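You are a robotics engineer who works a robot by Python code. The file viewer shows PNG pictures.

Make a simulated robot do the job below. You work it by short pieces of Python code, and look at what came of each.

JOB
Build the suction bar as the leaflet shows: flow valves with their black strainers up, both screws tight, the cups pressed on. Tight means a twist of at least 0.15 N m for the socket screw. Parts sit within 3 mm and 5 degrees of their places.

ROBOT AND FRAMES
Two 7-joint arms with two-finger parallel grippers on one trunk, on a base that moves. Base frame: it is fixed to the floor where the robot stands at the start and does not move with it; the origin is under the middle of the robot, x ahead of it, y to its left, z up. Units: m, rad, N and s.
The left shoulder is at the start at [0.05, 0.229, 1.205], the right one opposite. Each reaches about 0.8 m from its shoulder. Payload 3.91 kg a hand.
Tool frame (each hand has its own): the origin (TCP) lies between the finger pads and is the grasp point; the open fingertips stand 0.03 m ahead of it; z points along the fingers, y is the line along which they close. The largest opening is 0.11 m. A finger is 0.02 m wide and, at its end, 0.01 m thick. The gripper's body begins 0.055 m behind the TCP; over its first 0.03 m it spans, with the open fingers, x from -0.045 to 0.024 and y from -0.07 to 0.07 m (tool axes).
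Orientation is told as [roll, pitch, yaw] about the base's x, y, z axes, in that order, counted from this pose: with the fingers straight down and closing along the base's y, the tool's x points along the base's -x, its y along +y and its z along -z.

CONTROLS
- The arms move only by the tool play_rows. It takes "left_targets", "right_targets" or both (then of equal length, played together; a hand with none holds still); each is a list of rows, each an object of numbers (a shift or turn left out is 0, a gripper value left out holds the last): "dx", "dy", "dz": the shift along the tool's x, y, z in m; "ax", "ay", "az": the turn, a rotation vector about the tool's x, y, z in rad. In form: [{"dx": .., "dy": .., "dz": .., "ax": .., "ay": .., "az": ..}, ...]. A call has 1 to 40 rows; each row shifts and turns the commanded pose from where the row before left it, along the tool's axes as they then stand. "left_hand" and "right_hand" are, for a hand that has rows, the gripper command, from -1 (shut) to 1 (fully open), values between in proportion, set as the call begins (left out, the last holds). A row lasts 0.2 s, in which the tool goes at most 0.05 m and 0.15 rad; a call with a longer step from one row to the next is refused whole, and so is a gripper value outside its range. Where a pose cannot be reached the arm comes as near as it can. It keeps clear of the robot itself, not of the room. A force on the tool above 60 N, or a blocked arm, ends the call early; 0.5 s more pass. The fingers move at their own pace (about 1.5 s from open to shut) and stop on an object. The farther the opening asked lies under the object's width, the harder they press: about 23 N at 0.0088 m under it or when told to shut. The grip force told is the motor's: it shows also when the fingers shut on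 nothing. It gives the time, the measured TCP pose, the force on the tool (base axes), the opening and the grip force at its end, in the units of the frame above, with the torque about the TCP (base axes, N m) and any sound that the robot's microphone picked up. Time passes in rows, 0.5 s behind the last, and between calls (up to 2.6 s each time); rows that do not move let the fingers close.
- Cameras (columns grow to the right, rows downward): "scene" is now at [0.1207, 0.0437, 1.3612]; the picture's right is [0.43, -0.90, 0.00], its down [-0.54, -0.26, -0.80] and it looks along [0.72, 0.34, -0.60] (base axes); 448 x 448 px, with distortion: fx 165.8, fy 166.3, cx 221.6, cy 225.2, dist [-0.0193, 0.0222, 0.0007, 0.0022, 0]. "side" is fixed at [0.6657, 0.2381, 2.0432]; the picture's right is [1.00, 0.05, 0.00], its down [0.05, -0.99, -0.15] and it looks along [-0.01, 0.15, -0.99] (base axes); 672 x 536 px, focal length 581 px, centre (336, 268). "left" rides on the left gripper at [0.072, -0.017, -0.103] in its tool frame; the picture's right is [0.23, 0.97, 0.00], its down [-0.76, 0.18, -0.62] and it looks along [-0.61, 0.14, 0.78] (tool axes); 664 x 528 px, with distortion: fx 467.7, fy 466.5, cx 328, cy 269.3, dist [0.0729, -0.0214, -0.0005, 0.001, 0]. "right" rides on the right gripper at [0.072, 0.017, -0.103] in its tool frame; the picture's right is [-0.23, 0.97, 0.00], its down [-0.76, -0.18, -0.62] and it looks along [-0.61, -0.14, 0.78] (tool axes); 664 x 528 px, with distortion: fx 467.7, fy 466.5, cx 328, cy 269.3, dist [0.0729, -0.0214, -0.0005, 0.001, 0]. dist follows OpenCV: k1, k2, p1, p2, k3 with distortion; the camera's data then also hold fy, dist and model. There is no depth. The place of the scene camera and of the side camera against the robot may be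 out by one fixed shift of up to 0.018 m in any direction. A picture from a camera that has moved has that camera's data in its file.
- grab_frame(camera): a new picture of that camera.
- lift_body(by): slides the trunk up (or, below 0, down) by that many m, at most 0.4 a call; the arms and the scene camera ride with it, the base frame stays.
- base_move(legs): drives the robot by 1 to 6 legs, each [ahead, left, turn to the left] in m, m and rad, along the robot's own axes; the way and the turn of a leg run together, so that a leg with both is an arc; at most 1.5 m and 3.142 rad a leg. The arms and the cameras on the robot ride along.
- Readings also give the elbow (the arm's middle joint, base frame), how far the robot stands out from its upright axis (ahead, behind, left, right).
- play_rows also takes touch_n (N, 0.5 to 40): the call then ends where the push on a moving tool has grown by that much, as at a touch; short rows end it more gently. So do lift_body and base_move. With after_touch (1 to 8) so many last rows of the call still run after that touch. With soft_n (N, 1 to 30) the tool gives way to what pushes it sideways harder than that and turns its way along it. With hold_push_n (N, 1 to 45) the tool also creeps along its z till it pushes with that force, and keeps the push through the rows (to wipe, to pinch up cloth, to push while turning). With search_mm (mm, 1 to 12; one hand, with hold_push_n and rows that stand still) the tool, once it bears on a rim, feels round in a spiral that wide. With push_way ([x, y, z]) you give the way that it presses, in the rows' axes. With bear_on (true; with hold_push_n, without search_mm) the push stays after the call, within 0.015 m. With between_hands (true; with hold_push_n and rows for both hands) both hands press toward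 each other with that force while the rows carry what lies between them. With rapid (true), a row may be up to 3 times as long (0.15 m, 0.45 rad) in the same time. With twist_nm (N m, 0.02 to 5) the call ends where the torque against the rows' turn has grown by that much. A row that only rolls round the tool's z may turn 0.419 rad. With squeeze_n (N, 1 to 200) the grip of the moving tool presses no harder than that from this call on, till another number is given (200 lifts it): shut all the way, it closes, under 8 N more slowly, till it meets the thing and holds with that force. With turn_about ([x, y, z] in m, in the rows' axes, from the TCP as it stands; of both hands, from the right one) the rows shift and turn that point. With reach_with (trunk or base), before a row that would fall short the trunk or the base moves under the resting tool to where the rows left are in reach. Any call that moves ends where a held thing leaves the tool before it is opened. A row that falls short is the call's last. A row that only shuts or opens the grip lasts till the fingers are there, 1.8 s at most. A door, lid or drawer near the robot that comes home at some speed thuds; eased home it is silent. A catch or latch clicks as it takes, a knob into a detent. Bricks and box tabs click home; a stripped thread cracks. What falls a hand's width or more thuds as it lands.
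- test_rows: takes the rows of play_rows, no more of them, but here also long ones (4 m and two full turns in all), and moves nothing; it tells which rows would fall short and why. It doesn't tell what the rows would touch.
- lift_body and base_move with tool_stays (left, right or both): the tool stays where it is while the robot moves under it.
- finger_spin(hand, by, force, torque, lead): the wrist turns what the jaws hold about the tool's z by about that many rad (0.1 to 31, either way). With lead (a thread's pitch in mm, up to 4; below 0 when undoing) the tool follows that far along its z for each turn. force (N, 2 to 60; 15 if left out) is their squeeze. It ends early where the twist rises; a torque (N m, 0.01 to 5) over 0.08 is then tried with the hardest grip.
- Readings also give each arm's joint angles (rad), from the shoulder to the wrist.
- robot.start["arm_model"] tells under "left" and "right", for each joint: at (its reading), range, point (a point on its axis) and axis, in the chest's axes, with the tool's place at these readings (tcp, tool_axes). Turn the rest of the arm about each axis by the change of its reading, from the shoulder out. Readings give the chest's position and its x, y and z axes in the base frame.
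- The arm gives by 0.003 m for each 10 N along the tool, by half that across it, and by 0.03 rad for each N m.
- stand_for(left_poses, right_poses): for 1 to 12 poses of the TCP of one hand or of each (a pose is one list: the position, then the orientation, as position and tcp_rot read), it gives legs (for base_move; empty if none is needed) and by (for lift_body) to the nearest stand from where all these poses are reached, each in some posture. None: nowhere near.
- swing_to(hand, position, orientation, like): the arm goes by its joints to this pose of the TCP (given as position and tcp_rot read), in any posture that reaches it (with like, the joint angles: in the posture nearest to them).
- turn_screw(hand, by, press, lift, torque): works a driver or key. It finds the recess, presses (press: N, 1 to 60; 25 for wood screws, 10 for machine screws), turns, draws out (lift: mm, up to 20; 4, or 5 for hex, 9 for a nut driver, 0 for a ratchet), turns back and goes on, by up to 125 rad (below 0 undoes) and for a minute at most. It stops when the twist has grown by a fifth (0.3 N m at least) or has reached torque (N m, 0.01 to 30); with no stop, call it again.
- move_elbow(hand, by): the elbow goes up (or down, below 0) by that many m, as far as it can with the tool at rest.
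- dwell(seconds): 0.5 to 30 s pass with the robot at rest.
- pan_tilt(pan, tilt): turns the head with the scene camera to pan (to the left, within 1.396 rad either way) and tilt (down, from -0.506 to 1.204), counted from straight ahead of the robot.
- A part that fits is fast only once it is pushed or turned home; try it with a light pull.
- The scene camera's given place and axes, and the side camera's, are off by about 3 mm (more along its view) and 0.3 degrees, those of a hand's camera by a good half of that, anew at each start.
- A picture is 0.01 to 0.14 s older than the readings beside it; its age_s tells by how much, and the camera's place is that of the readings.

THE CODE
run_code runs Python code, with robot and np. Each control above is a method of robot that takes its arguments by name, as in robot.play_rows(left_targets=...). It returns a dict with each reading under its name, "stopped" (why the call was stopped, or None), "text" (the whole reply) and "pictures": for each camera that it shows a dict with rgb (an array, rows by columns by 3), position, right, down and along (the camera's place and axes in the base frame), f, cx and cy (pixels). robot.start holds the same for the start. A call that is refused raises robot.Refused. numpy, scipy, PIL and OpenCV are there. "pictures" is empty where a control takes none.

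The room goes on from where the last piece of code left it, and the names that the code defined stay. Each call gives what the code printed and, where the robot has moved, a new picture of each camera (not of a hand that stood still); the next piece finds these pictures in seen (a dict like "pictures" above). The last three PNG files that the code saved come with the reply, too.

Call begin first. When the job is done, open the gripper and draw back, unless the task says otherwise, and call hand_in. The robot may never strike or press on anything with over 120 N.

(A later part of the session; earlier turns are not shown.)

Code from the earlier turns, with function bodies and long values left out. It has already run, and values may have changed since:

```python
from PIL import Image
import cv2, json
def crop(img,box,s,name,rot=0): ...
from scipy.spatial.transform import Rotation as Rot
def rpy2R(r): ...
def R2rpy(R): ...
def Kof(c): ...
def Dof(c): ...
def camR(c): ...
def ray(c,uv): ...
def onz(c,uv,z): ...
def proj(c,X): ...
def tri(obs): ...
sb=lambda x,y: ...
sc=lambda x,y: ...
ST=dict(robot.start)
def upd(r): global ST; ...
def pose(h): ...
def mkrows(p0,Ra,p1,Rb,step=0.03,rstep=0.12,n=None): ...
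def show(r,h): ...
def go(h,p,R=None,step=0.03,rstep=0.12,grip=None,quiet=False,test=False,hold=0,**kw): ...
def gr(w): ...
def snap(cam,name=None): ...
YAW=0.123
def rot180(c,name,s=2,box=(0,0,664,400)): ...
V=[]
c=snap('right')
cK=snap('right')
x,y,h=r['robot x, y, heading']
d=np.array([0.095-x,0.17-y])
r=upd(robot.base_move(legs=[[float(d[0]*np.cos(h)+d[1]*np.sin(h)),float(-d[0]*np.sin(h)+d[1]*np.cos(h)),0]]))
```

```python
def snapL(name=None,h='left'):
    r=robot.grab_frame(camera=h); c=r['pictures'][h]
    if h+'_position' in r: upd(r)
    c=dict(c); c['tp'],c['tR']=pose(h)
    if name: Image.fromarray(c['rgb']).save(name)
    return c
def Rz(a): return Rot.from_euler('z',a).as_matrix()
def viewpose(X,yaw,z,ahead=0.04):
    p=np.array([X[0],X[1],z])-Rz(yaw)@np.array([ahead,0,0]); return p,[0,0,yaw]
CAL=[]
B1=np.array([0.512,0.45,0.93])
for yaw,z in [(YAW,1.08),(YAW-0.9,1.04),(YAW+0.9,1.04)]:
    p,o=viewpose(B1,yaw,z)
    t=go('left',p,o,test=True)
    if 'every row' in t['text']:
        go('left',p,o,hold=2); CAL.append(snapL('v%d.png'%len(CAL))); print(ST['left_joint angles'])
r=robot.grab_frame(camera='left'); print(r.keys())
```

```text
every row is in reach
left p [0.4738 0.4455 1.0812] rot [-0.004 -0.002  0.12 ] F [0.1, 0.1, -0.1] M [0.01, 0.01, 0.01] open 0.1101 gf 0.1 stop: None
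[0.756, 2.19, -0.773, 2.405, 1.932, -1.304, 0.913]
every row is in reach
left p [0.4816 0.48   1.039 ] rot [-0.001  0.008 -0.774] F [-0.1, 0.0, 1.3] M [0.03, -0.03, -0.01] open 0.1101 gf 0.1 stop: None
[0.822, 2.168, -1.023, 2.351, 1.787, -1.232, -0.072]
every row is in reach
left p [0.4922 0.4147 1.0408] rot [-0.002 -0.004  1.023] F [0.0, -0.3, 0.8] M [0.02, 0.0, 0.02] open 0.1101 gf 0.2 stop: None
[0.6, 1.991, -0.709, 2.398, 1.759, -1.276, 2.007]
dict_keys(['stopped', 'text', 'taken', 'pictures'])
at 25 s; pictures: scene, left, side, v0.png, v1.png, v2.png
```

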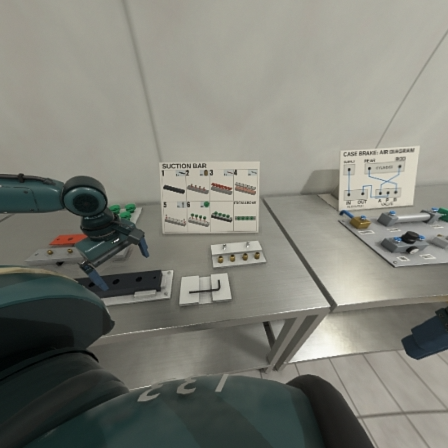

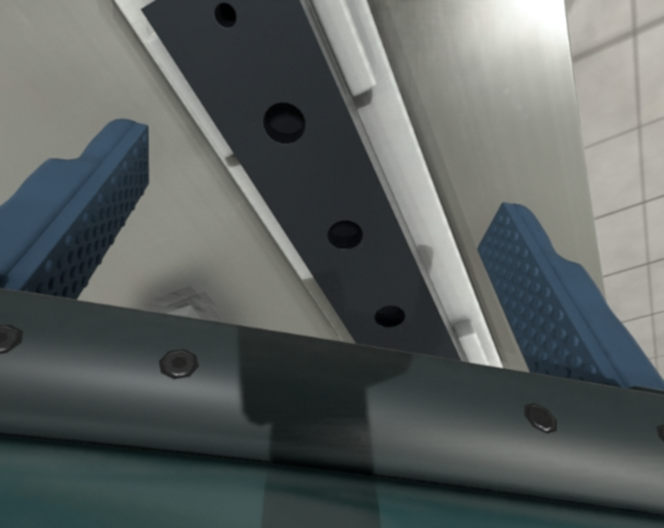

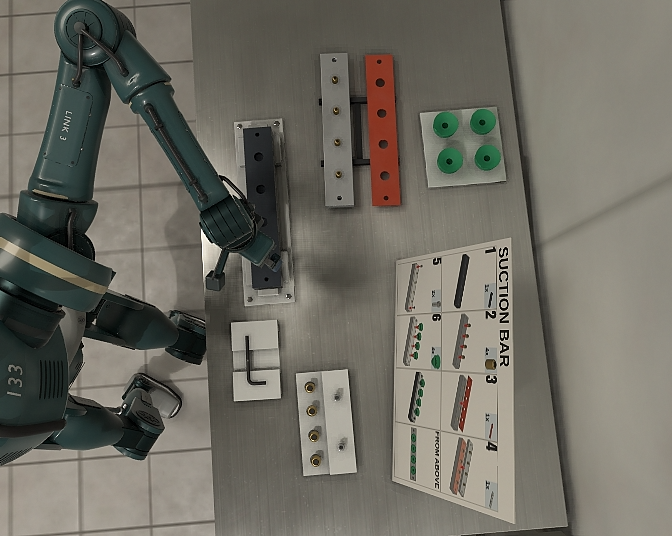

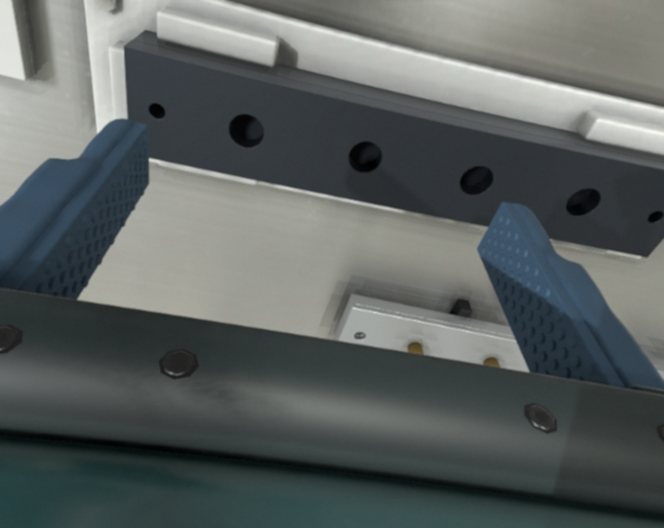

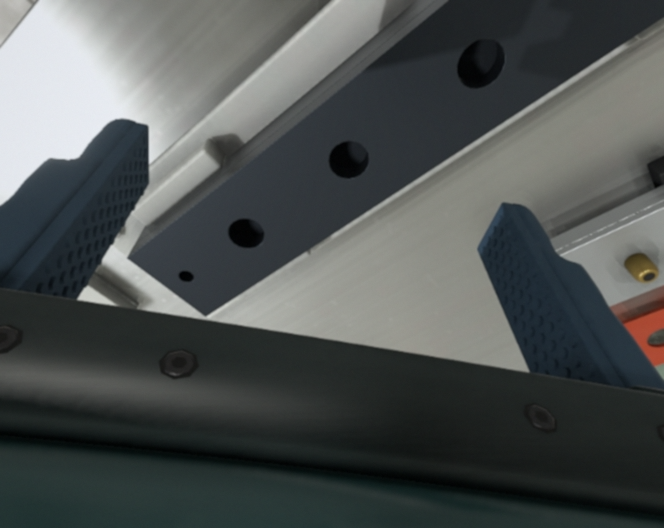

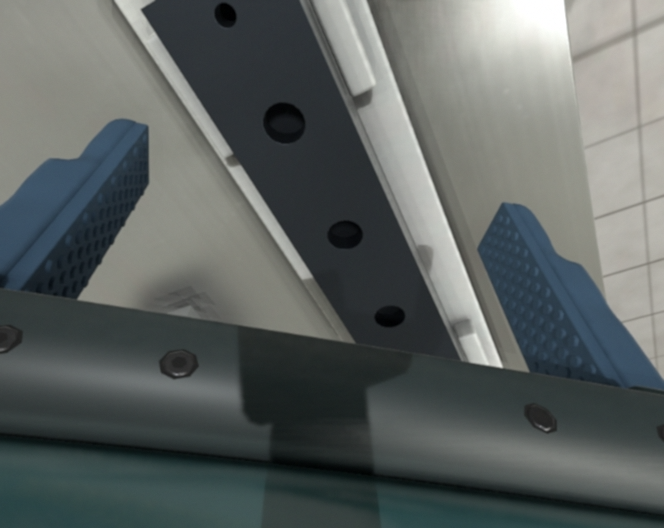

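```python
from scipy.ndimage import map_coordinates, gaussian_filter
from scipy.optimize import least_squares
for X,yaw,z,ah in [([0.50,0.58],YAW+0.6,1.0,0.03),([0.50,0.58],YAW-0.5,1.0,0.03),([0.515,0.42],YAW-0.2,0.99,0.02)]:
    p,o=viewpose(X,yaw,z,ah)
    t=go('left',p,o,test=True)
    if 'every row' in t['text']:
        go('left',p,o,hold=2); CAL.append(snapL('v%d.png'%len(CAL))); print(ST['left_joint angles'])
for c in CAL:
    print(c['tR'].T@(c['position']-c['tp']), Rot.from_matrix(c['tR'].T@camR(c)).as_rotvec())
```

```text
every row is in reach
left p [0.4775 0.5596 0.9997] rot [-0.006  0.     0.725] F [-0.1, 0.2, 0.9] M [0.01, 0.03, -0.03] open 0.1101 gf 0.1 stop: None
[0.764, 2.279, -1.276, 2.204, 1.798, -0.997, 1.103]
every row is in reach
left p [0.4736 0.5918 1.0016] rot [-0.001  0.002 -0.378] F [-1.0, 0.4, 0.6] M [0.02, 0.03, 0.02] open 0.1101 gf 0.1 stop: None
[0.876, 2.295, -1.365, 2.129, 1.796, -1.063, -0.112]
every row is in reach
left p [0.4945 0.4215 0.9912] rot [ 0.008  0.004 -0.078] F [-0.7, 0.3, -0.4] M [0.02, -0.01, 0.03] open 0.1101 gf 0.2 stop: None
[0.742, 1.881, -0.986, 2.382, 1.571, -1.265, 0.935]
[ 0.073  -0.0185 -0.1037] [-0.5705 -0.4499  1.2873]
[ 0.0715 -0.017  -0.1039] [-0.5683 -0.4498  1.2872]
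[ 0.0731 -0.0176 -0.1042] [-0.5671 -0.4499  1.2873]
[ 0.0735 -0.0158 -0.1038] [-0.5687 -0.4509  1.2885]
[ 0.0731 -0.0162 -0.1032] [-0.5654 -0.4492  1.2859]
[ 0.0743 -0.0183 -0.1053] [-0.5662 -0.4494  1.288 ]
at 31 s; pictures: scene, left, side, v3.png, v4.png, v5.png
```

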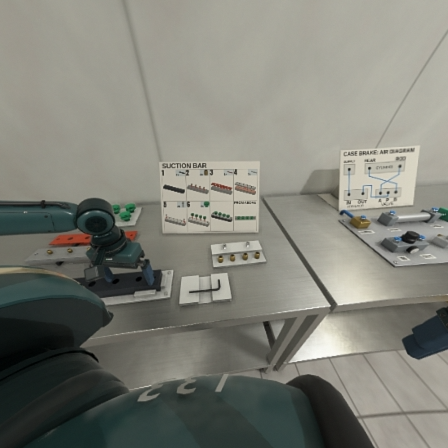

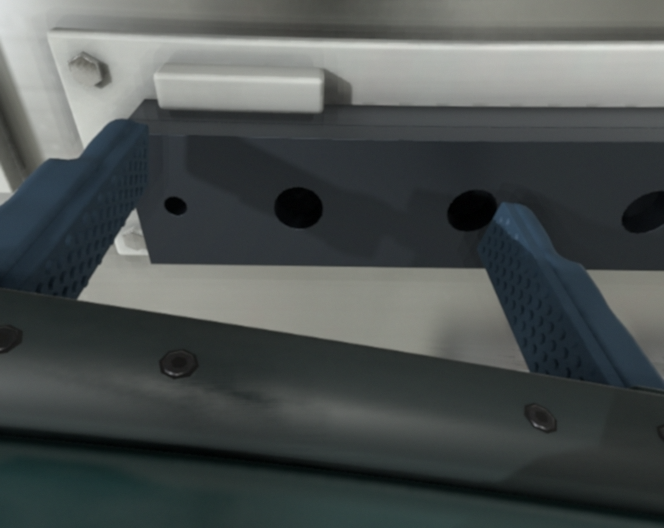

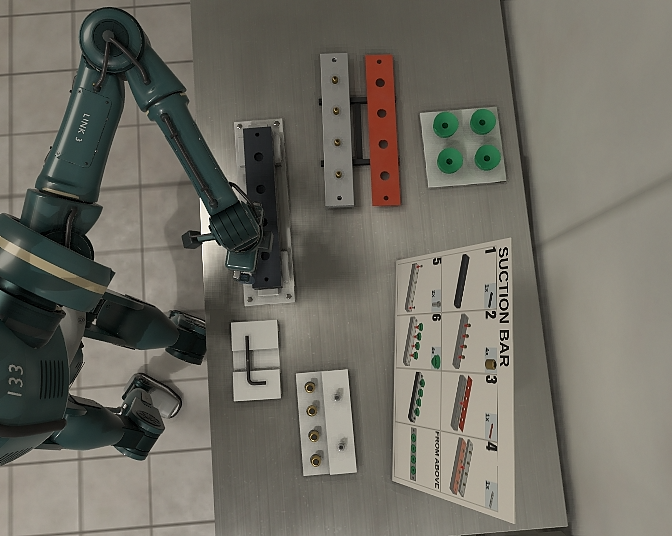

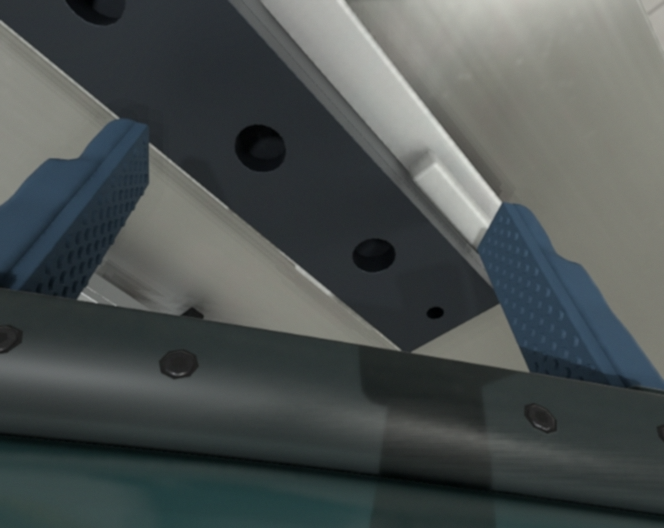

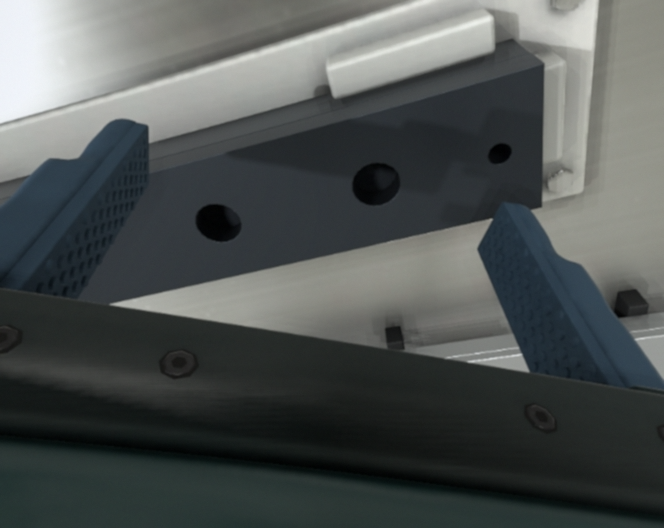

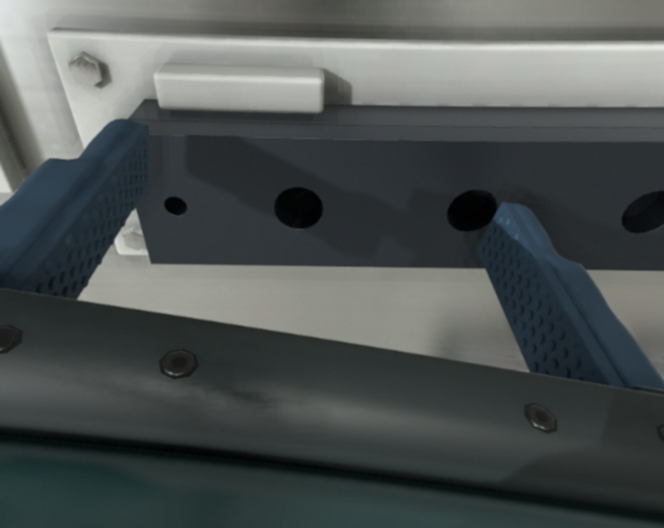

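```python
def gray(c): return c['rgb'].astype(float).mean(2)
def fitcirc(c,uv,z,r,sign=1,img=None,n=72,rng=0.35,iters=3,arc=None,nrm=None):
    # circle on the plane z; sign=1: brighter outside
    g=gaussian_filter(gray(c) if img is None else img,0.7)
    C=onz(c,uv,z)
    th=np.linspace(0,2*np.pi,n,endpoint=False) if arc is None else np.linspace(arc[0],arc[1],n)
    for it in range(iters):
        rs=np.linspace(r*(1-rng),r*(1+rng),61); pts=[];w=[]
        for t in th:
            u=np.array([np.cos(t),np.sin(t),0]); q=proj(c,C+rs[:,None]*u)
            v=map_coordinates(g,[q[:,1],q[:,0]],order=3,mode='nearest'); dv=sign*np.gradient(gaussian_filter(v,1.5))
            k=int(np.argmax(dv[2:-2]))+2
            ww=np.clip(dv-0.6*dv[k],0,None)*(np.abs(np.arange(61)-k)<12)
            pts.append(C[:2]+u[:2]*(ww@rs/max(ww.sum(),1e-9) if ww.sum()>0 else r)); w.append(dv[k])
        pts=np.array(pts)
        s=least_squares(lambda x:(np.linalg.norm(pts-x[:2],axis=1)-x[2])*1000,[C[0],C[1],r],loss='cauchy',f_scale=0.15,x_scale=0.001)
        C=np.array([s.x[0],s.x[1],z]); r=s.x[2]
    return C,r,proj(c,C),np.median(np.abs(s.fun))
obs={0:{'s0':(157,110),'v0':(246,130),'v1':(365,156),'v2':(476,180),'v3':(583,201)},
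1:{'s0':(186,276),'v0':(246,233),'v1':(349,159),'v2':(481,63)},
2:{'s0':(226,15),'v0':(284,122),'v1':(345,234),'v2':(389,316)},
3:{'v2':(260,147),'v3':(374,255),'s1':(435,312)},
4:{'v2':(218,222),'v3':(376,183),'s1':(499,153)},
5:{'s0':(175,205),'v0':(298,207)}}
OB=[]
for i,d in obs.items():
    for k,uv in d.items():
        C,r,q,e=fitcirc(CAL[i],uv,0.93,0.0035 if k[0]=='s' else 0.008)
        OB.append((i,k,q)); print(i,k,C,round(r,5),q,round(e,3))
for k in ['s0','v0','v1','v2','v3','s1']:
    print(k,tri([(CAL[i],q) for i,kk,q in OB if kk==k]))
```

```text
0 s0 [0.5236 0.363  0.93  ] 0.00404 [156.5553 110.5216] 0.043
0 v0 [0.5176 0.4109 0.93  ] 0.00954 [246.082  130.7462] 0.069
0 v1 [0.509  0.4795 0.93  ] 0.00956 [364.7956 156.8779] 0.049
0 v2 [0.5004 0.548  0.93  ] 0.00949 [475.9984 180.2037] 0.06
0 v3 [0.4918 0.6165 0.93  ] 0.0095 [582.5782 201.8008] 0.065
1 s0 [0.5239 0.3573 0.93  ] 0.00399 [185.7004 276.005 ] 0.047
1 v0 [0.5179 0.4055 0.93  ] 0.00954 [245.8086 233.2186] 0.07
1 v1 [0.5095 0.4746 0.93  ] 0.00963 [348.3211 159.7406] 0.059
1 v2 [0.5011 0.5437 0.93  ] 0.00967 [480.2802  63.8608] 0.055
2 s0 [0.5215 0.3681 0.93  ] 0.00429 [225.0472  14.9397] 0.041
2 v0 [0.5154 0.4165 0.93  ] 0.00971 [283.9246 123.2576] 0.052
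2 v1 [0.5068 0.4857 0.93  ] 0.00964 [344.6902 234.7827] 0.065
2 v2 [0.4981 0.5549 0.93  ] 0.00958 [389.3555 316.1817] 0.052
3 v2 [0.5002 0.547  0.93  ] 0.00983 [260.031  148.7269] 0.057
3 v3 [0.4914 0.6171 0.93  ] 0.0098 [373.4863 255.26  ] 0.066
3 s1 [0.4854 0.666  0.93  ] 0.00418 [434.7364 312.5029] 0.04
4 v2 [0.5038 0.5391 0.93  ] 0.00979 [218.0841 222.96  ] 0.076
4 v3 [0.4949 0.6094 0.93  ] 0.00981 [375.6167 184.3743] 0.046
4 s1 [0.4888 0.6585 0.93  ] 0.0043 [499.2105 153.3655] 0.039
5 s0 [0.5258 0.3631 0.93  ] 0.00428 [175.1501 205.5906] 0.058
5 v0 [0.5196 0.4125 0.93  ] 0.00987 [298.1397 208.1977] 0.051
s0 (array([0.5181, 0.3662, 0.9421]), array([0.0006, 0.0002, 0.0006, 0.0001]))
v0 (array([0.5123, 0.4119, 0.9423]), array([0.0006, 0.0001, 0.0005, 0.0003]))
v1 (array([0.5042, 0.477 , 0.9425]), array([0.0005, 0.0001, 0.0005]))
v2 (array([0.4964, 0.5431, 0.9415]), array([0.0008, 0.0008, 0.0004, 0.0011, 0.0006]))
v3 (array([0.4882, 0.609 , 0.941 ]), array([0.0008, 0.0008, 0.0007]))
s1 (array([0.482 , 0.6544, 0.9424]), array([0.0004, 0.0004]))
at 31 s; pictures: none, as the robot has not moved
```

```python
def corr(c,x):
    c2=dict(c); Rc=camR(c); c2['position']=np.array(c['position'])+Rc@x[:3]
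    Rn=Rc@Rot.from_rotvec(x[3:6]).as_matrix(); c2['right'],c2['down'],c2['along']=Rn.T; return c2
keys=['s0','v0','v1','v2','v3','s1']
X0=np.array([tri([(CAL[i],q) for i,kk,q in OB if kk==k])[0] for k in keys])
def res(x):
    X=x[6:].reshape(-1,3); out=[]
    for i,k,q in OB: out+=list(proj(corr(CAL[i],x[:6]),X[keys.index(k)])-q)
    return np.r_[out,x[:3]/0.002*0.3,x[3:6]/0.004*0.3]
s=least_squares(res,np.r_[np.zeros(6),X0.ravel()],x_scale=0.001)
print(s.x[:6]); print(s.x[6:].reshape(-1,3)); print(s.fun[:-6].reshape(-1,2).T, np.std(s.fun[:-6]))
print(np.linalg.norm(np.diff(s.x[6:].reshape(-1,3),axis=0),axis=1))
for i in range(4):
    r=upd(robot.dwell(seconds=0.5)); c=snapL(); print(r['left_position'],r['left_tcp_rot'],c['position'],c['along'])
```

```text
[-0.0018 -0.0025  0.0001 -0.0049  0.008   0.0031]
[[0.5182 0.3658 0.939 ]
 [0.5123 0.4118 0.9393]
 [0.504  0.4774 0.94  ]
 [0.4957 0.5431 0.94  ]
 [0.4874 0.6089 0.9401]
 [0.4817 0.6549 0.9403]]
[[ 0.1309  0.3451  0.1354 -0.166  -0.4111 -0.0677  0.0494 -0.0757  0.132   0.6745  0.6098  0.3716  0.0752 -0.4991 -0.0442 -0.3059 -0.8132 -0.3237
  -0.1797  0.5416 -0.1324]
 [ 0.7795  0.7572  0.8024  0.4854  0.1758 -0.0499 -0.2554 -0.0787 -0.7814 -1.1217 -0.8066 -0.5538 -0.9882  1.1116  0.7717  0.5142 -0.4083 -0.6852
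  -0.4234  0.5834  0.4321]] 0.5391676563471819
[0.0464 0.0662 0.0662 0.0664 0.0463]
[0.4948, 0.4216, 0.9912] [0.006, 0.006, -0.08] [0.4197 0.4085 1.0966] [ 0.6123  0.0987 -0.7844]
[0.4949, 0.4216, 0.9912] [0.006, 0.004, -0.08] [0.4197 0.4085 1.0966] [ 0.6125  0.0985 -0.7842]
[0.4948, 0.4217, 0.9912] [0.006, 0.004, -0.08] [0.4197 0.4086 1.0966] [ 0.6125  0.0986 -0.7842]
[0.4948, 0.4216, 0.9912] [0.006, 0.004, -0.08] [0.4197 0.4085 1.0966] [ 0.6125  0.0985 -0.7843]
at 33 s; pictures: scene, side
```

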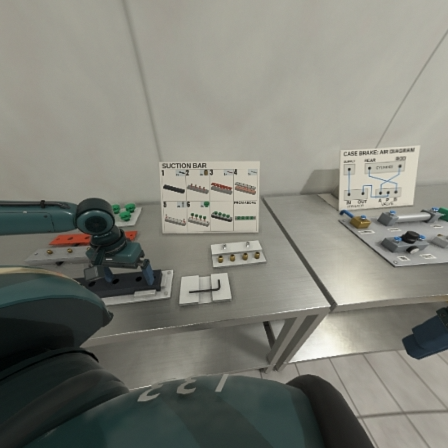

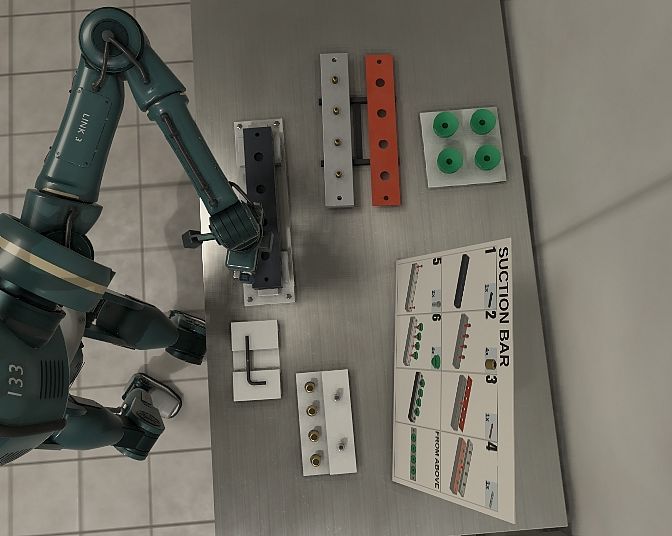

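```python
HE=s.x[:6].copy(); BH=dict(zip(keys,s.x[6:].reshape(-1,3)))
MS=[(c['tR'].T@(c['position']-c['tp']), c['tR'].T@camR(c)) for c in CAL]
def mount():
    return np.mean([m[0] for m in MS],0), Rot.from_matrix([m[1] for m in MS]).mean().as_matrix()
def look(name=None,add=True):
    c=snapL(name)
    if add:
        m=(c['tR'].T@(c['position']-c['tp']), c['tR'].T@camR(c))
        if np.linalg.norm(m[0]-MS[-1][0])>4e-4 and np.linalg.norm(m[0]-mount()[0])<0.005: MS.append(m)
    t,Rm=mount(); R=camR(c)@Rm.T; p=np.array(c['position'])-R@t
    c2=corr(c,HE); c2['raw']={k:c[k] for k in('position','right','down','along')}; c2['p']=p; c2['R']=R
    return c2
# compare: poses from the tool readings
t,Rm=mount()
def fromtool(c):
    c2=dict(c); c2['position']=c['tp']+c['tR']@t; c2['right'],c2['down'],c2['along']=(c['tR']@Rm).T; return c2
CAL0=CAL; CAL=[fromtool(c) for c in CAL0]
s2=least_squares(res,np.r_[np.zeros(6),X0.ravel()],x_scale=0.001); print('from tool readings',np.std(s2.fun[:-6])); CAL=CAL0
VV=[]
go('left',[0.54,0.30,1.03],[0,0,-0.3])
for X,yaw,z,ah in [([0.645,0.10],YAW-0.23,1.02,0.04),([0.645,0.10],YAW-1.1,1.02,0.04),([0.645,0.10],YAW+0.6,1.02,0.04)]:
    p,o=viewpose(X,yaw,z,ah)
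    t_=go('left',p,o,test=True)
    if 'every row' in t_['text']:
        go('left',p,o,hold=2); VV.append(look('v%d.png'%len(VV))); print(ST['left_joint angles'],VV[-1]['p'])
```

```text
from tool readings 0.5764551050899399
left p [0.5381 0.2991 1.0281] rot [ 0.002 -0.002 -0.295] F [-0.1, -0.6, 0.0] M [-0.01, -0.01, 0.02] open 0.1101 gf 0.1 stop: None
every row is in reach
left p [0.6034 0.1043 1.0191] rot [-0.003  0.005 -0.113] F [0.2, 1.1, -0.6] M [-0.02, 0.01, -0.01] open 0.1101 gf 0.1 stop: None
[1.316, 0.599, -1.216, 1.637, 1.375, -1.787, 1.309] [0.6043 0.1055 1.0187]
every row is in reach
left p [0.6237 0.1347 1.0195] rot [ 0.     0.002 -0.977] F [0.9, 0.8, 0.7] M [0.0, 0.0, 0.02] open 0.1101 gf 0.0 stop: None
[1.34, 0.681, -1.25, 1.634, 1.4, -1.756, 0.375] [0.6237 0.1324 1.0209]
every row is in reach
left p [0.6143 0.0738 1.0215] rot [-0.008 -0.002  0.725] F [0.4, 0.0, 0.7] M [0.02, 0.04, 0.0] open 0.1101 gf 0.0 stop: None
[1.316, 0.485, -1.187, 1.51, 1.318, -1.806, 2.117] [0.6147 0.0727 1.0207]
at 42 s; pictures: scene, left, side, v0.png, v1.png, v2.png
```

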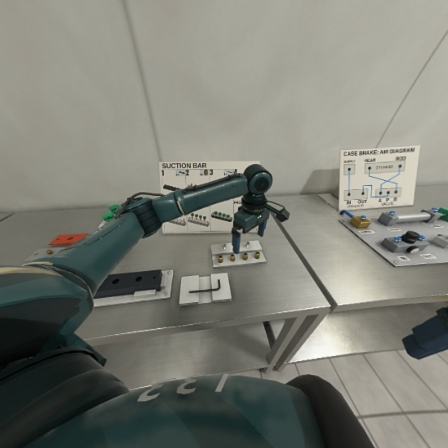

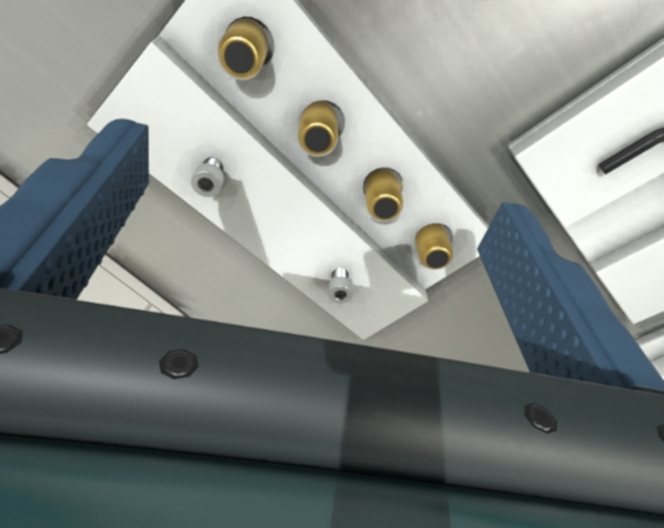

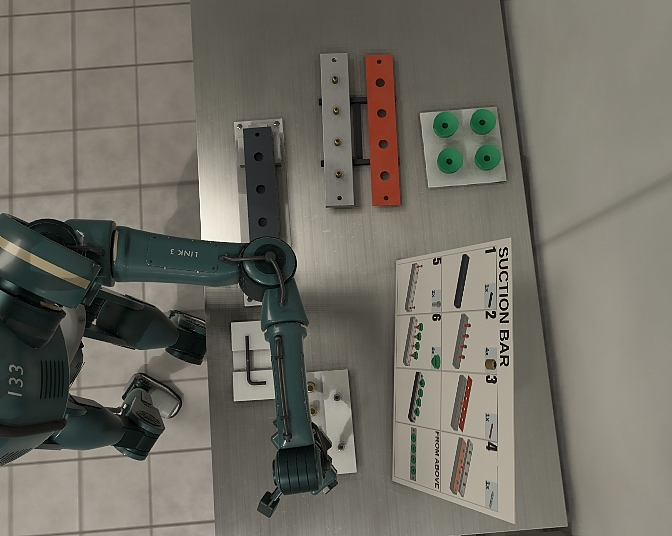

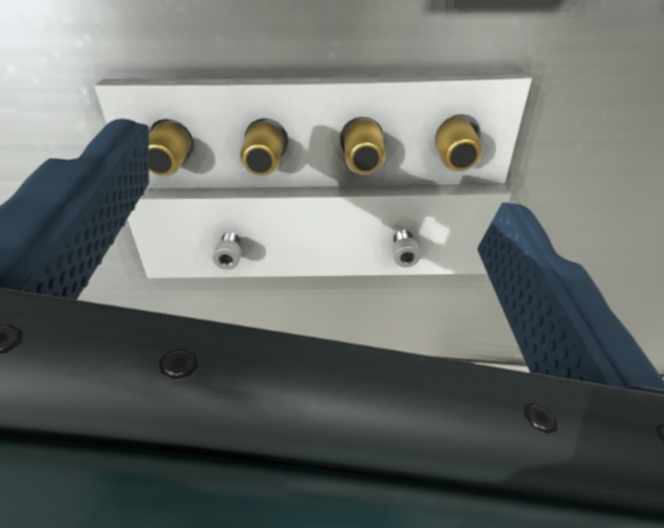

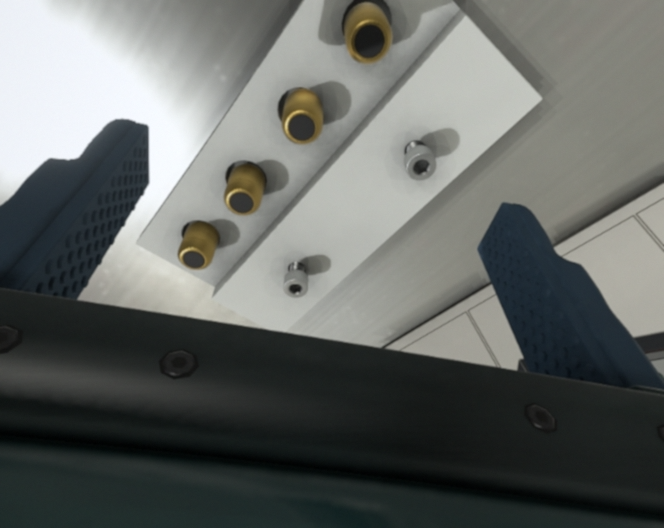

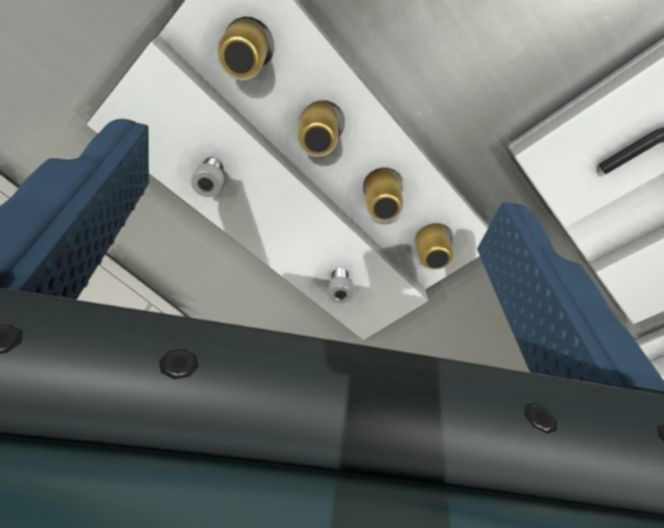

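```python
obsV={0:{'a3':(157,161),'a2':(259,161),'a1':(366,159),'a0':(463,155),'b1':(226,258),'b0':(407,257)},
1:{'a3':(193,259),'a2':(240,202),'a1':(301,126),'a0':(370,40),'b1':(295,288),'b0':(421,166)},
2:{'a3':(239,57),'a2':(318,138),'a1':(385,207),'a0':(437,259),'b1':(205,183),'b0':(340,294)}}
OBV=[]
for i,d in obsV.items():
    for k,uv in d.items():
        if (i,k)==(0,'a3'): continue
        C,r,q,e=fitcirc(VV[i],uv,0.92,0.0055 if k[0]=='a' else 0.0028,img=VV[i]['rgb'][...,0].astype(float))
        OBV.append((i,k,q)); print(i,k,C,round(r,5),q,round(e,3))
for k in ['a0','a1','a2','a3','b0','b1']:
    print(k,tri([(VV[i],q) for i,kk,q in OBV if kk==k]))
def rawcam(c):
    c2=dict(c); c2.update(c.get('raw',{})); return c2
ALLC=CAL0+[rawcam(c) for c in VV]; ALLO=OB+[(i+6,k,q) for i,k,q in OBV]
keysA=keys+['a0','a1','a2','a3','b0','b1']
t,Rm=mount(); print(t,len(MS))
def blend(c,w):
    c2=dict(c); f=fromtool(c); c2['position']=(1-w)*np.array(c['position'])+w*f['position']
    Ra=camR(c); Rn=Ra@Rot.from_rotvec(w*Rot.from_matrix(Ra.T@camR(f)).as_rotvec()).as_matrix(); c2['right'],c2['down'],c2['along']=Rn.T; return c2
for w in [0,0.25,0.5,0.75,1]:
    CC=[blend(c,w) for c in ALLC]
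    X0=np.array([tri([(CC[i],q) for i,kk,q in ALLO if kk==k])[0] for k in keysA])
    def res(x):
        X=x[6:].reshape(-1,3); out=[]
        cs=[corr(c,x[:6]) for c in CC]
        for i,k,q in ALLO: out+=list(proj(cs[i],X[keysA.index(k)])-q)
        return np.r_[out,x[:3]/0.002*0.7,x[3:6]/0.004*0.7]
    s=least_squares(res,np.r_[np.zeros(6),X0.ravel()],x_scale=0.001)
    print(w,np.std(s.fun[:-6]),s.x[:6]); 
    if w==0.5: print(s.x[6:].reshape(-1,3)); S5=s
```

```text
0 a2 [0.6273 0.0759 0.92  ] 0.00608 [258.583  160.1463] 0.081
0 a1 [0.6206 0.1247 0.92  ] 0.00606 [365.4131 158.0406] 0.092
0 a0 [0.6143 0.1687 0.92  ] 0.00617 [462.9667 155.0007] 0.114
0 b1 [0.6868 0.0592 0.92  ] 0.00334 [224.8511 258.8285] 0.174
0 b0 [0.6746 0.1564 0.92  ] 0.00369 [406.8529 256.9928] 0.063
1 a3 [0.6322 0.025  0.92  ] 0.00594 [192.9006 259.3558] 0.085
1 a2 [0.6264 0.0712 0.92  ] 0.00595 [240.8272 202.2513] 0.053
1 a1 [0.6194 0.1202 0.92  ] 0.00606 [301.0783 127.0665] 0.064
1 a0 [0.6129 0.1642 0.92  ] 0.0062 [368.2965  40.8661] 0.115
1 b1 [0.6847 0.0504 0.92  ] 0.00349 [294.7274 288.3253] 0.087
1 b0 [0.6713 0.1481 0.92  ] 0.00348 [420.4663 166.1227] 0.167
2 a3 [0.6313 0.0324 0.92  ] 0.00612 [239.0025  56.7899] 0.058
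2 a2 [0.6256 0.0784 0.92  ] 0.00613 [317.3463 139.0175] 0.057
2 a1 [0.6189 0.1274 0.92  ] 0.00616 [385.3441 207.8992] 0.075
2 a0 [0.6128 0.1717 0.92  ] 0.00628 [436.7766 259.1266] 0.163
2 b1 [0.6834 0.0657 0.92  ] 0.00369 [205.1316 184.0573] 0.048
2 b0 [0.6703 0.1626 0.92  ] 0.00336 [340.1753 294.1985] 0.111
a0 (array([0.6109, 0.1652, 0.9284]), array([0.0005, 0.0003, 0.0003]))
a1 (array([0.6171, 0.123 , 0.9281]), array([0.0006, 0.0004, 0.0003]))
a2 (array([0.6237, 0.076 , 0.9279]), array([0.0007, 0.0005, 0.0003]))
a3 (array([0.6292, 0.0315, 0.9283]), array([0.0003, 0.0003]))
b0 (array([0.6628, 0.151 , 0.936 ]), array([0.0005, 0.0003, 0.0004]))
b1 (array([0.6747, 0.0615, 0.9361]), array([0.0007, 0.0007, 0.0003]))
[ 0.0727 -0.0174 -0.104 ] 9
0 0.5995030204105248 [-0.0015 -0.0015 -0.0009 -0.0036  0.006   0.0034]
0.25 0.4092170827103755 [-0.0014 -0.0011 -0.0009 -0.0047  0.0057  0.0038]
0.5 0.510599329791768 [-0.0012 -0.0008 -0.0008 -0.0057  0.0054  0.0041]
[[0.5179 0.3668 0.9428]
 [0.5121 0.4124 0.9431]
 [0.504  0.4776 0.9433]
 [0.4959 0.5429 0.9434]
 [0.488  0.6083 0.9434]
 [0.4825 0.6541 0.9434]
 [0.6114 0.1655 0.9309]
 [0.6174 0.1234 0.9306]
 [0.6238 0.0766 0.9305]
 [0.6292 0.0328 0.9306]
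 [0.663  0.1513 0.9385]
 [0.6745 0.0621 0.9388]]
0.75 0.8023149804440746 [-0.001  -0.0006 -0.0007 -0.0068  0.005   0.0045]
1 1.1490264391298741 [-0.0008 -0.0005 -0.0005 -0.0079  0.0047  0.0049]
at 42 s; pictures: none, as the robot has not moved
```

```python
W=0.3
CC=[blend(c,W) for c in ALLC]
s=least_squares(res,S5.x,x_scale=0.001); HE=s.x[:6].copy(); PT=dict(zip(keysA,s.x[6:].reshape(-1,3))); print(HE,PT)
def look(name=None,add=True):
    global t,Rm
    c=snapL(name)
    m=(c['tR'].T@(c['position']-c['tp']), c['tR'].T@camR(c))
    if add and np.linalg.norm(m[0]-MS[-1][0])>4e-4 and np.linalg.norm(m[0]-mount()[0])<0.005: MS.append(m)
    t,Rm=mount(); b=blend(c,W); R=camR(b)@Rm.T; p=np.array(b['position'])-R@t
    c2=corr(b,HE); c2['raw']={k:c[k] for k in('position','right','down','along')}; c2['p']=p; c2['R']=R
    return c2
V2=[corr(c,HE) for c in CC[6:]]
print('rack corner',tri([(V2[0],(97,84)),(V2[1],(137,242))]))
print('rack2 corner',tri([(V2[0],(147,277)),(V2[2],(87,124))]))
print('rack2 corner',tri([(V2[1],(542,97)),(V2[2],(366,339))]))
BY=np.arctan2(*(PT['s1']-PT['s0'])[[0,1]]*[-1,1]); print('bar yaw',BY)
mid=(PT['v1']+PT['v2'])/2
go('left',[0.54,0.30,1.03],[0,0,BY],grip=-1)
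go('left',[mid[0],mid[1],1.0],[0,0,BY])
go('left',[mid[0],mid[1],0.985],[0,0,BY],hold=2)
c=look('a.png'); print(c['p'])
r=go('left',[mid[0],mid[1],0.965],[0,0,BY],step=0.001,touch_n=2)
c=look('b.png'); print(c['p']); print(r['text'])
```

```text
[-0.0013 -0.001  -0.0009 -0.0049  0.0056  0.0039] {'s0': array([0.518 , 0.3663, 0.9418]), 'v0': array([0.5122, 0.4121, 0.9421]), 'v1': array([0.504 , 0.4775, 0.9425]), 'v2': array([0.4959, 0.5429, 0.9425]), 'v3': array([0.4878, 0.6085, 0.9426]), 's1': array([0.4823, 0.6544, 0.9426]), 'a0': array([0.6112, 0.1653, 0.9305]), 'a1': array([0.6173, 0.1232, 0.9301]), 'a2': array([0.6237, 0.0763, 0.93  ]), 'a3': array([0.6291, 0.0322, 0.9302]), 'b0': array([0.663 , 0.1511, 0.9381]), 'b1': array([0.6746, 0.0618, 0.9382])}
rack corner (array([0.6073, 0.0036, 0.9091]), array([0.0007, 0.0007]))
rack2 corner (array([0.7051, 0.016 , 0.9213]), array([0., 0.]))
rack2 corner (array([0.6793, 0.2038, 0.9226]), array([0.0007, 0.0007]))
bar yaw 0.12348488199898087
left p [0.5429 0.2982 1.0281] rot [-0.003 -0.001  0.12 ] F [-0.2, -1.1, 0.5] M [-0.01, -0.02, -0.02] open 0.0 gf 18.1 stop: None
left p [0.5005 0.5137 1.0031] rot [0.006 0.006 0.13 ] F [0.4, -0.5, 0.1] M [-0.01, 0.0, 0.03] open 0.0 gf 18.7 stop: None
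left p [0.5005 0.5087 0.9858] rot [-0.002 -0.002  0.12 ] F [0.0, 0.0, 0.7] M [0.03, -0.01, -0.01] open 0.0 gf 18.3 stop: None
[0.4996 0.5086 0.986 ]
left p [0.4972 0.5104 0.9728] rot [-0.003 -0.004  0.12 ] F [-0.3, 0.2, 0.3] M [-0.01, -0.04, -0.01] open 0.0 gf 18.0 stop: stopped in row 15 (left hand): the force on the tool changed by as much as was asked; the commanded pose now lies on the row's line, as far along as the tool got
[0.4974 0.5107 0.9727]
clock: 50.6
left_position: [0.4972, 0.5104, 0.9728]
left_tcp_rot: [-0.003, -0.004, 0.12]
left_ft_force: [-0.3, 0.2, 0.3]
left_moment: [-0.01, -0.04, -0.01]
left_opening: 0.0
left_gripper_force: 18.0
left_joint angles: [1.08, 2.056, -1.415, 2.241, 1.571, -1.206, 0.766]
left_elbow: [0.2608, 0.6645, 1.2662]
right_position: [0.2755, -0.1523, 1.121]
right_tcp_rot: [-0.001, 0.003, -0.445]
right_ft_force: [-0.2, 0.2, 0.3]
right_moment: [0.0, 0.01, -0.01]
right_opening: 0.11
right_gripper_force: 0.1
right_joint angles: [1.742, 1.086, -1.325, 2.347, -1.227, 1.794, -1.829]
right_elbow: [0.0753, -0.3627, 1.2383]
left joints allow a turn about the tool's z of: [3.665, -2.094]
trunk travel left (down, up): [-0.425, 0.078]
robot x, y, heading: [0.0965, 0.174, -0.444]
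stands out: [0.347, 0.295, 0.569, 0.556]
chest position: [0.0965, 0.1742, 1.2053]
chest axes: [[0.9037, -0.4282, 0.0], [0.4282, 0.9037, 0.0], [0.0, 0.0, 1.0]]
head pan, tilt: [0.445, 0.646]
stopped in row 15 (left hand): the force on the tool changed by as much as was asked; the commanded pose now lies on the row's line, as far along as the tool got
at 51 s; pictures: scene, left, side, a.png, b.png
```

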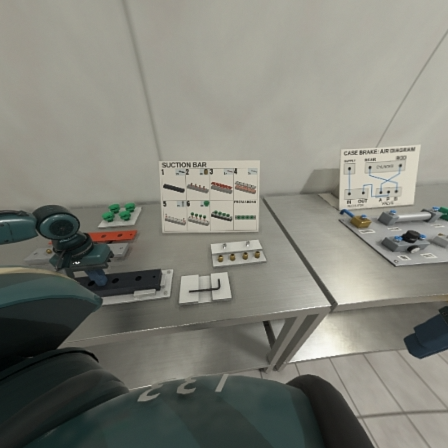

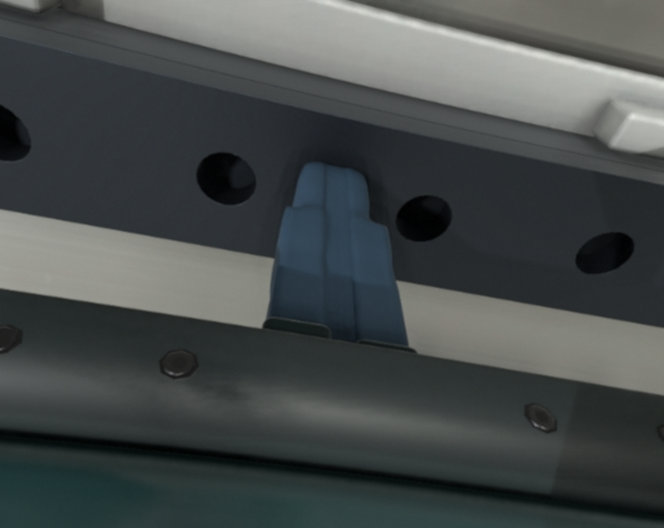

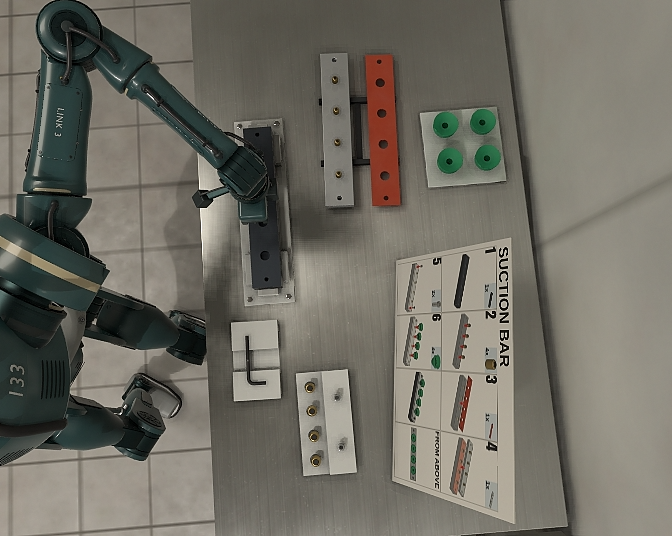

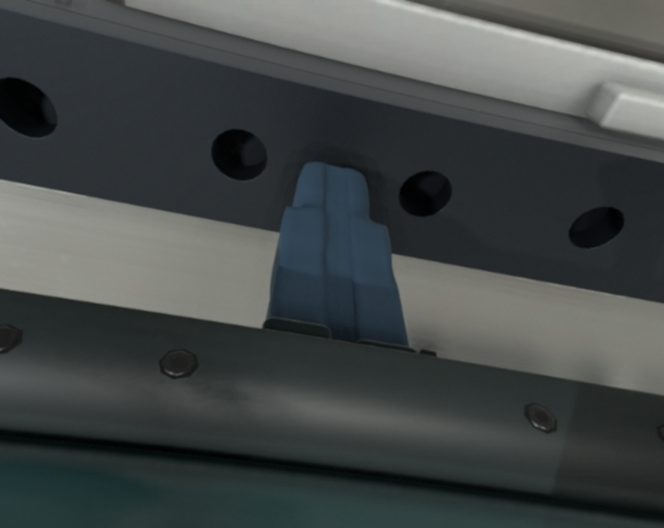

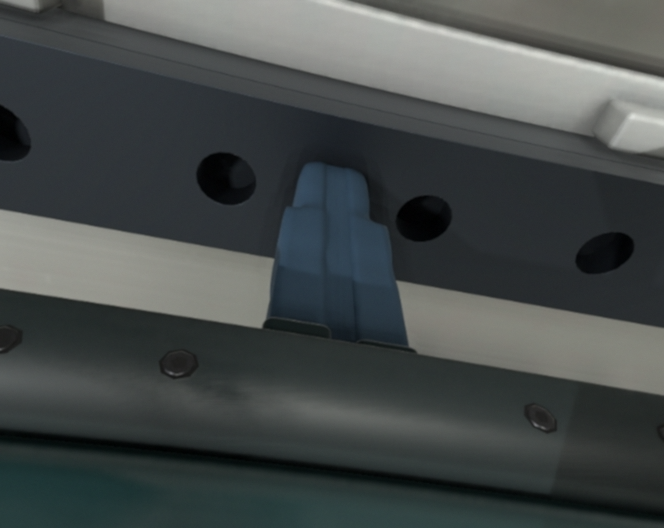

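```python
def cur():
    c=look(); return c['p'],c['R'],c
def mv(p,R=None,step=0.03,rstep=0.12,grip=None,hold=0,quiet=True,frm=None,**kw):
    p0,Ra,_=cur() if frm is None else (*frm,None)
    if R is None: R=Ra
    if np.shape(R)==(3,): R=rpy2R(R)
    rows=mkrows(p0,Ra,np.array(p,float),R,step,rstep)+[{}]*hold
    while rows:
        a={'left_targets':rows[:40]}; rows=rows[40:]
        if grip is not None: a['left_hand']=grip
        r=upd(robot.play_rows(**a,**kw))
        if r['stopped']: break
    if not quiet or r['stopped']: show(r,'left')
    return r
def rel(d,step=0.01,grip=None,hold=0,quiet=False,n=None,**kw):
    R=pose('left')[1]
    rows=mkrows(np.zeros(3),R,np.array(d,float),R,step,0.12,n)+[{}]*hold
    a={'left_targets':rows}
    if grip is not None: a['left_hand']=grip
    r=upd(robot.play_rows(**a,**kw))
    if not quiet or r['stopped']: show(r,'left')
    return r
def fine(p,R,tol=0.0006,n=3,**kw):
    if np.shape(R)==(3,): R=rpy2R(R)
    for i in range(n):
        p0,Ra,c=cur(); e=np.array(p)-p0; er=Rot.from_matrix(R@Ra.T).as_rotvec()
        if np.linalg.norm(e[:2])<tol and abs(e[2])<0.0012 and np.linalg.norm(er)<0.008: break
        r=mv(p,R,frm=(p0,Ra),**kw)
        if r['stopped']: break
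    p0,Ra,c=cur(); print('fine',i,'err mm',(p0-np.array(p))*1000,'rot',R2rpy(Ra)); return c
def grip(w,rows=1,**kw):
    r=upd(robot.play_rows(left_targets=[{}]*rows,left_hand=(-1 if w is None else gr(w)),**kw)); show(r,'left'); return r
def mark(c,pts,name,box=None,s=3,circ=()):
    im=cv2.resize(c['rgb'],None,fx=s,fy=s,interpolation=cv2.INTER_CUBIC)
    for X in pts:
        q=(proj(c,X)+0.5)*s-0.5; cv2.drawMarker(im,(int(round(q[0])),int(round(q[1]))),(255,0,0),cv2.MARKER_CROSS,12,1)
    for X,r_,*Rc in circ:
        th=np.linspace(0,2*np.pi,40); u=np.stack([np.cos(th),np.sin(th),0*th],1)*r_
        if Rc: u=u@Rc[0].T
        for q in (proj(c,np.array(X)+u)+0.5)*s-0.5: cv2.circle(im,(int(round(q[0])),int(round(q[1]))),1,(0,255,255),-1)
    if box: im=im[box[1]*s:box[3]*s,box[0]*s:box[2]*s]
    Image.fromarray(im).save(name)
rel([0,0,0.04])
mv([0.56,0.28,1.01],[0,0,BY],grip=gr(0.032))
A=PT['a0']
mv([A[0],A[1],0.985],[0,0,BY])
c=fine([A[0],A[1],0.972],[0,0,BY])
mark(c,[A],'a.png',(180,60,500,340),circ=[(A,0.0058),(A-[0,0,0.003],0.0085)])
print(fitcirc(c,proj(c,A),A[2],0.0058,img=c['rgb'][...,0].astype(float)),c['p'])
```

```text
left p [0.4982 0.5098 1.0113] rot [-0.002 -0.004  0.12 ] F [-0.6, 0.7, -0.1] M [-0.01, -0.01, -0.01] open 0.0 gf 17.9 stop: None
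fine 2 err mm [-0.821   1.9755  0.5588] rot [ 0.0038 -0.0017  0.1213]
(array([0.6102, 0.1647, 0.9305]), np.float64(0.005899625312925911), array([322.32  , 172.7287]), np.float64(0.11095312240588318)) [0.6104 0.1673 0.9726]
at 57 s; pictures: scene, left, side, a.png
```

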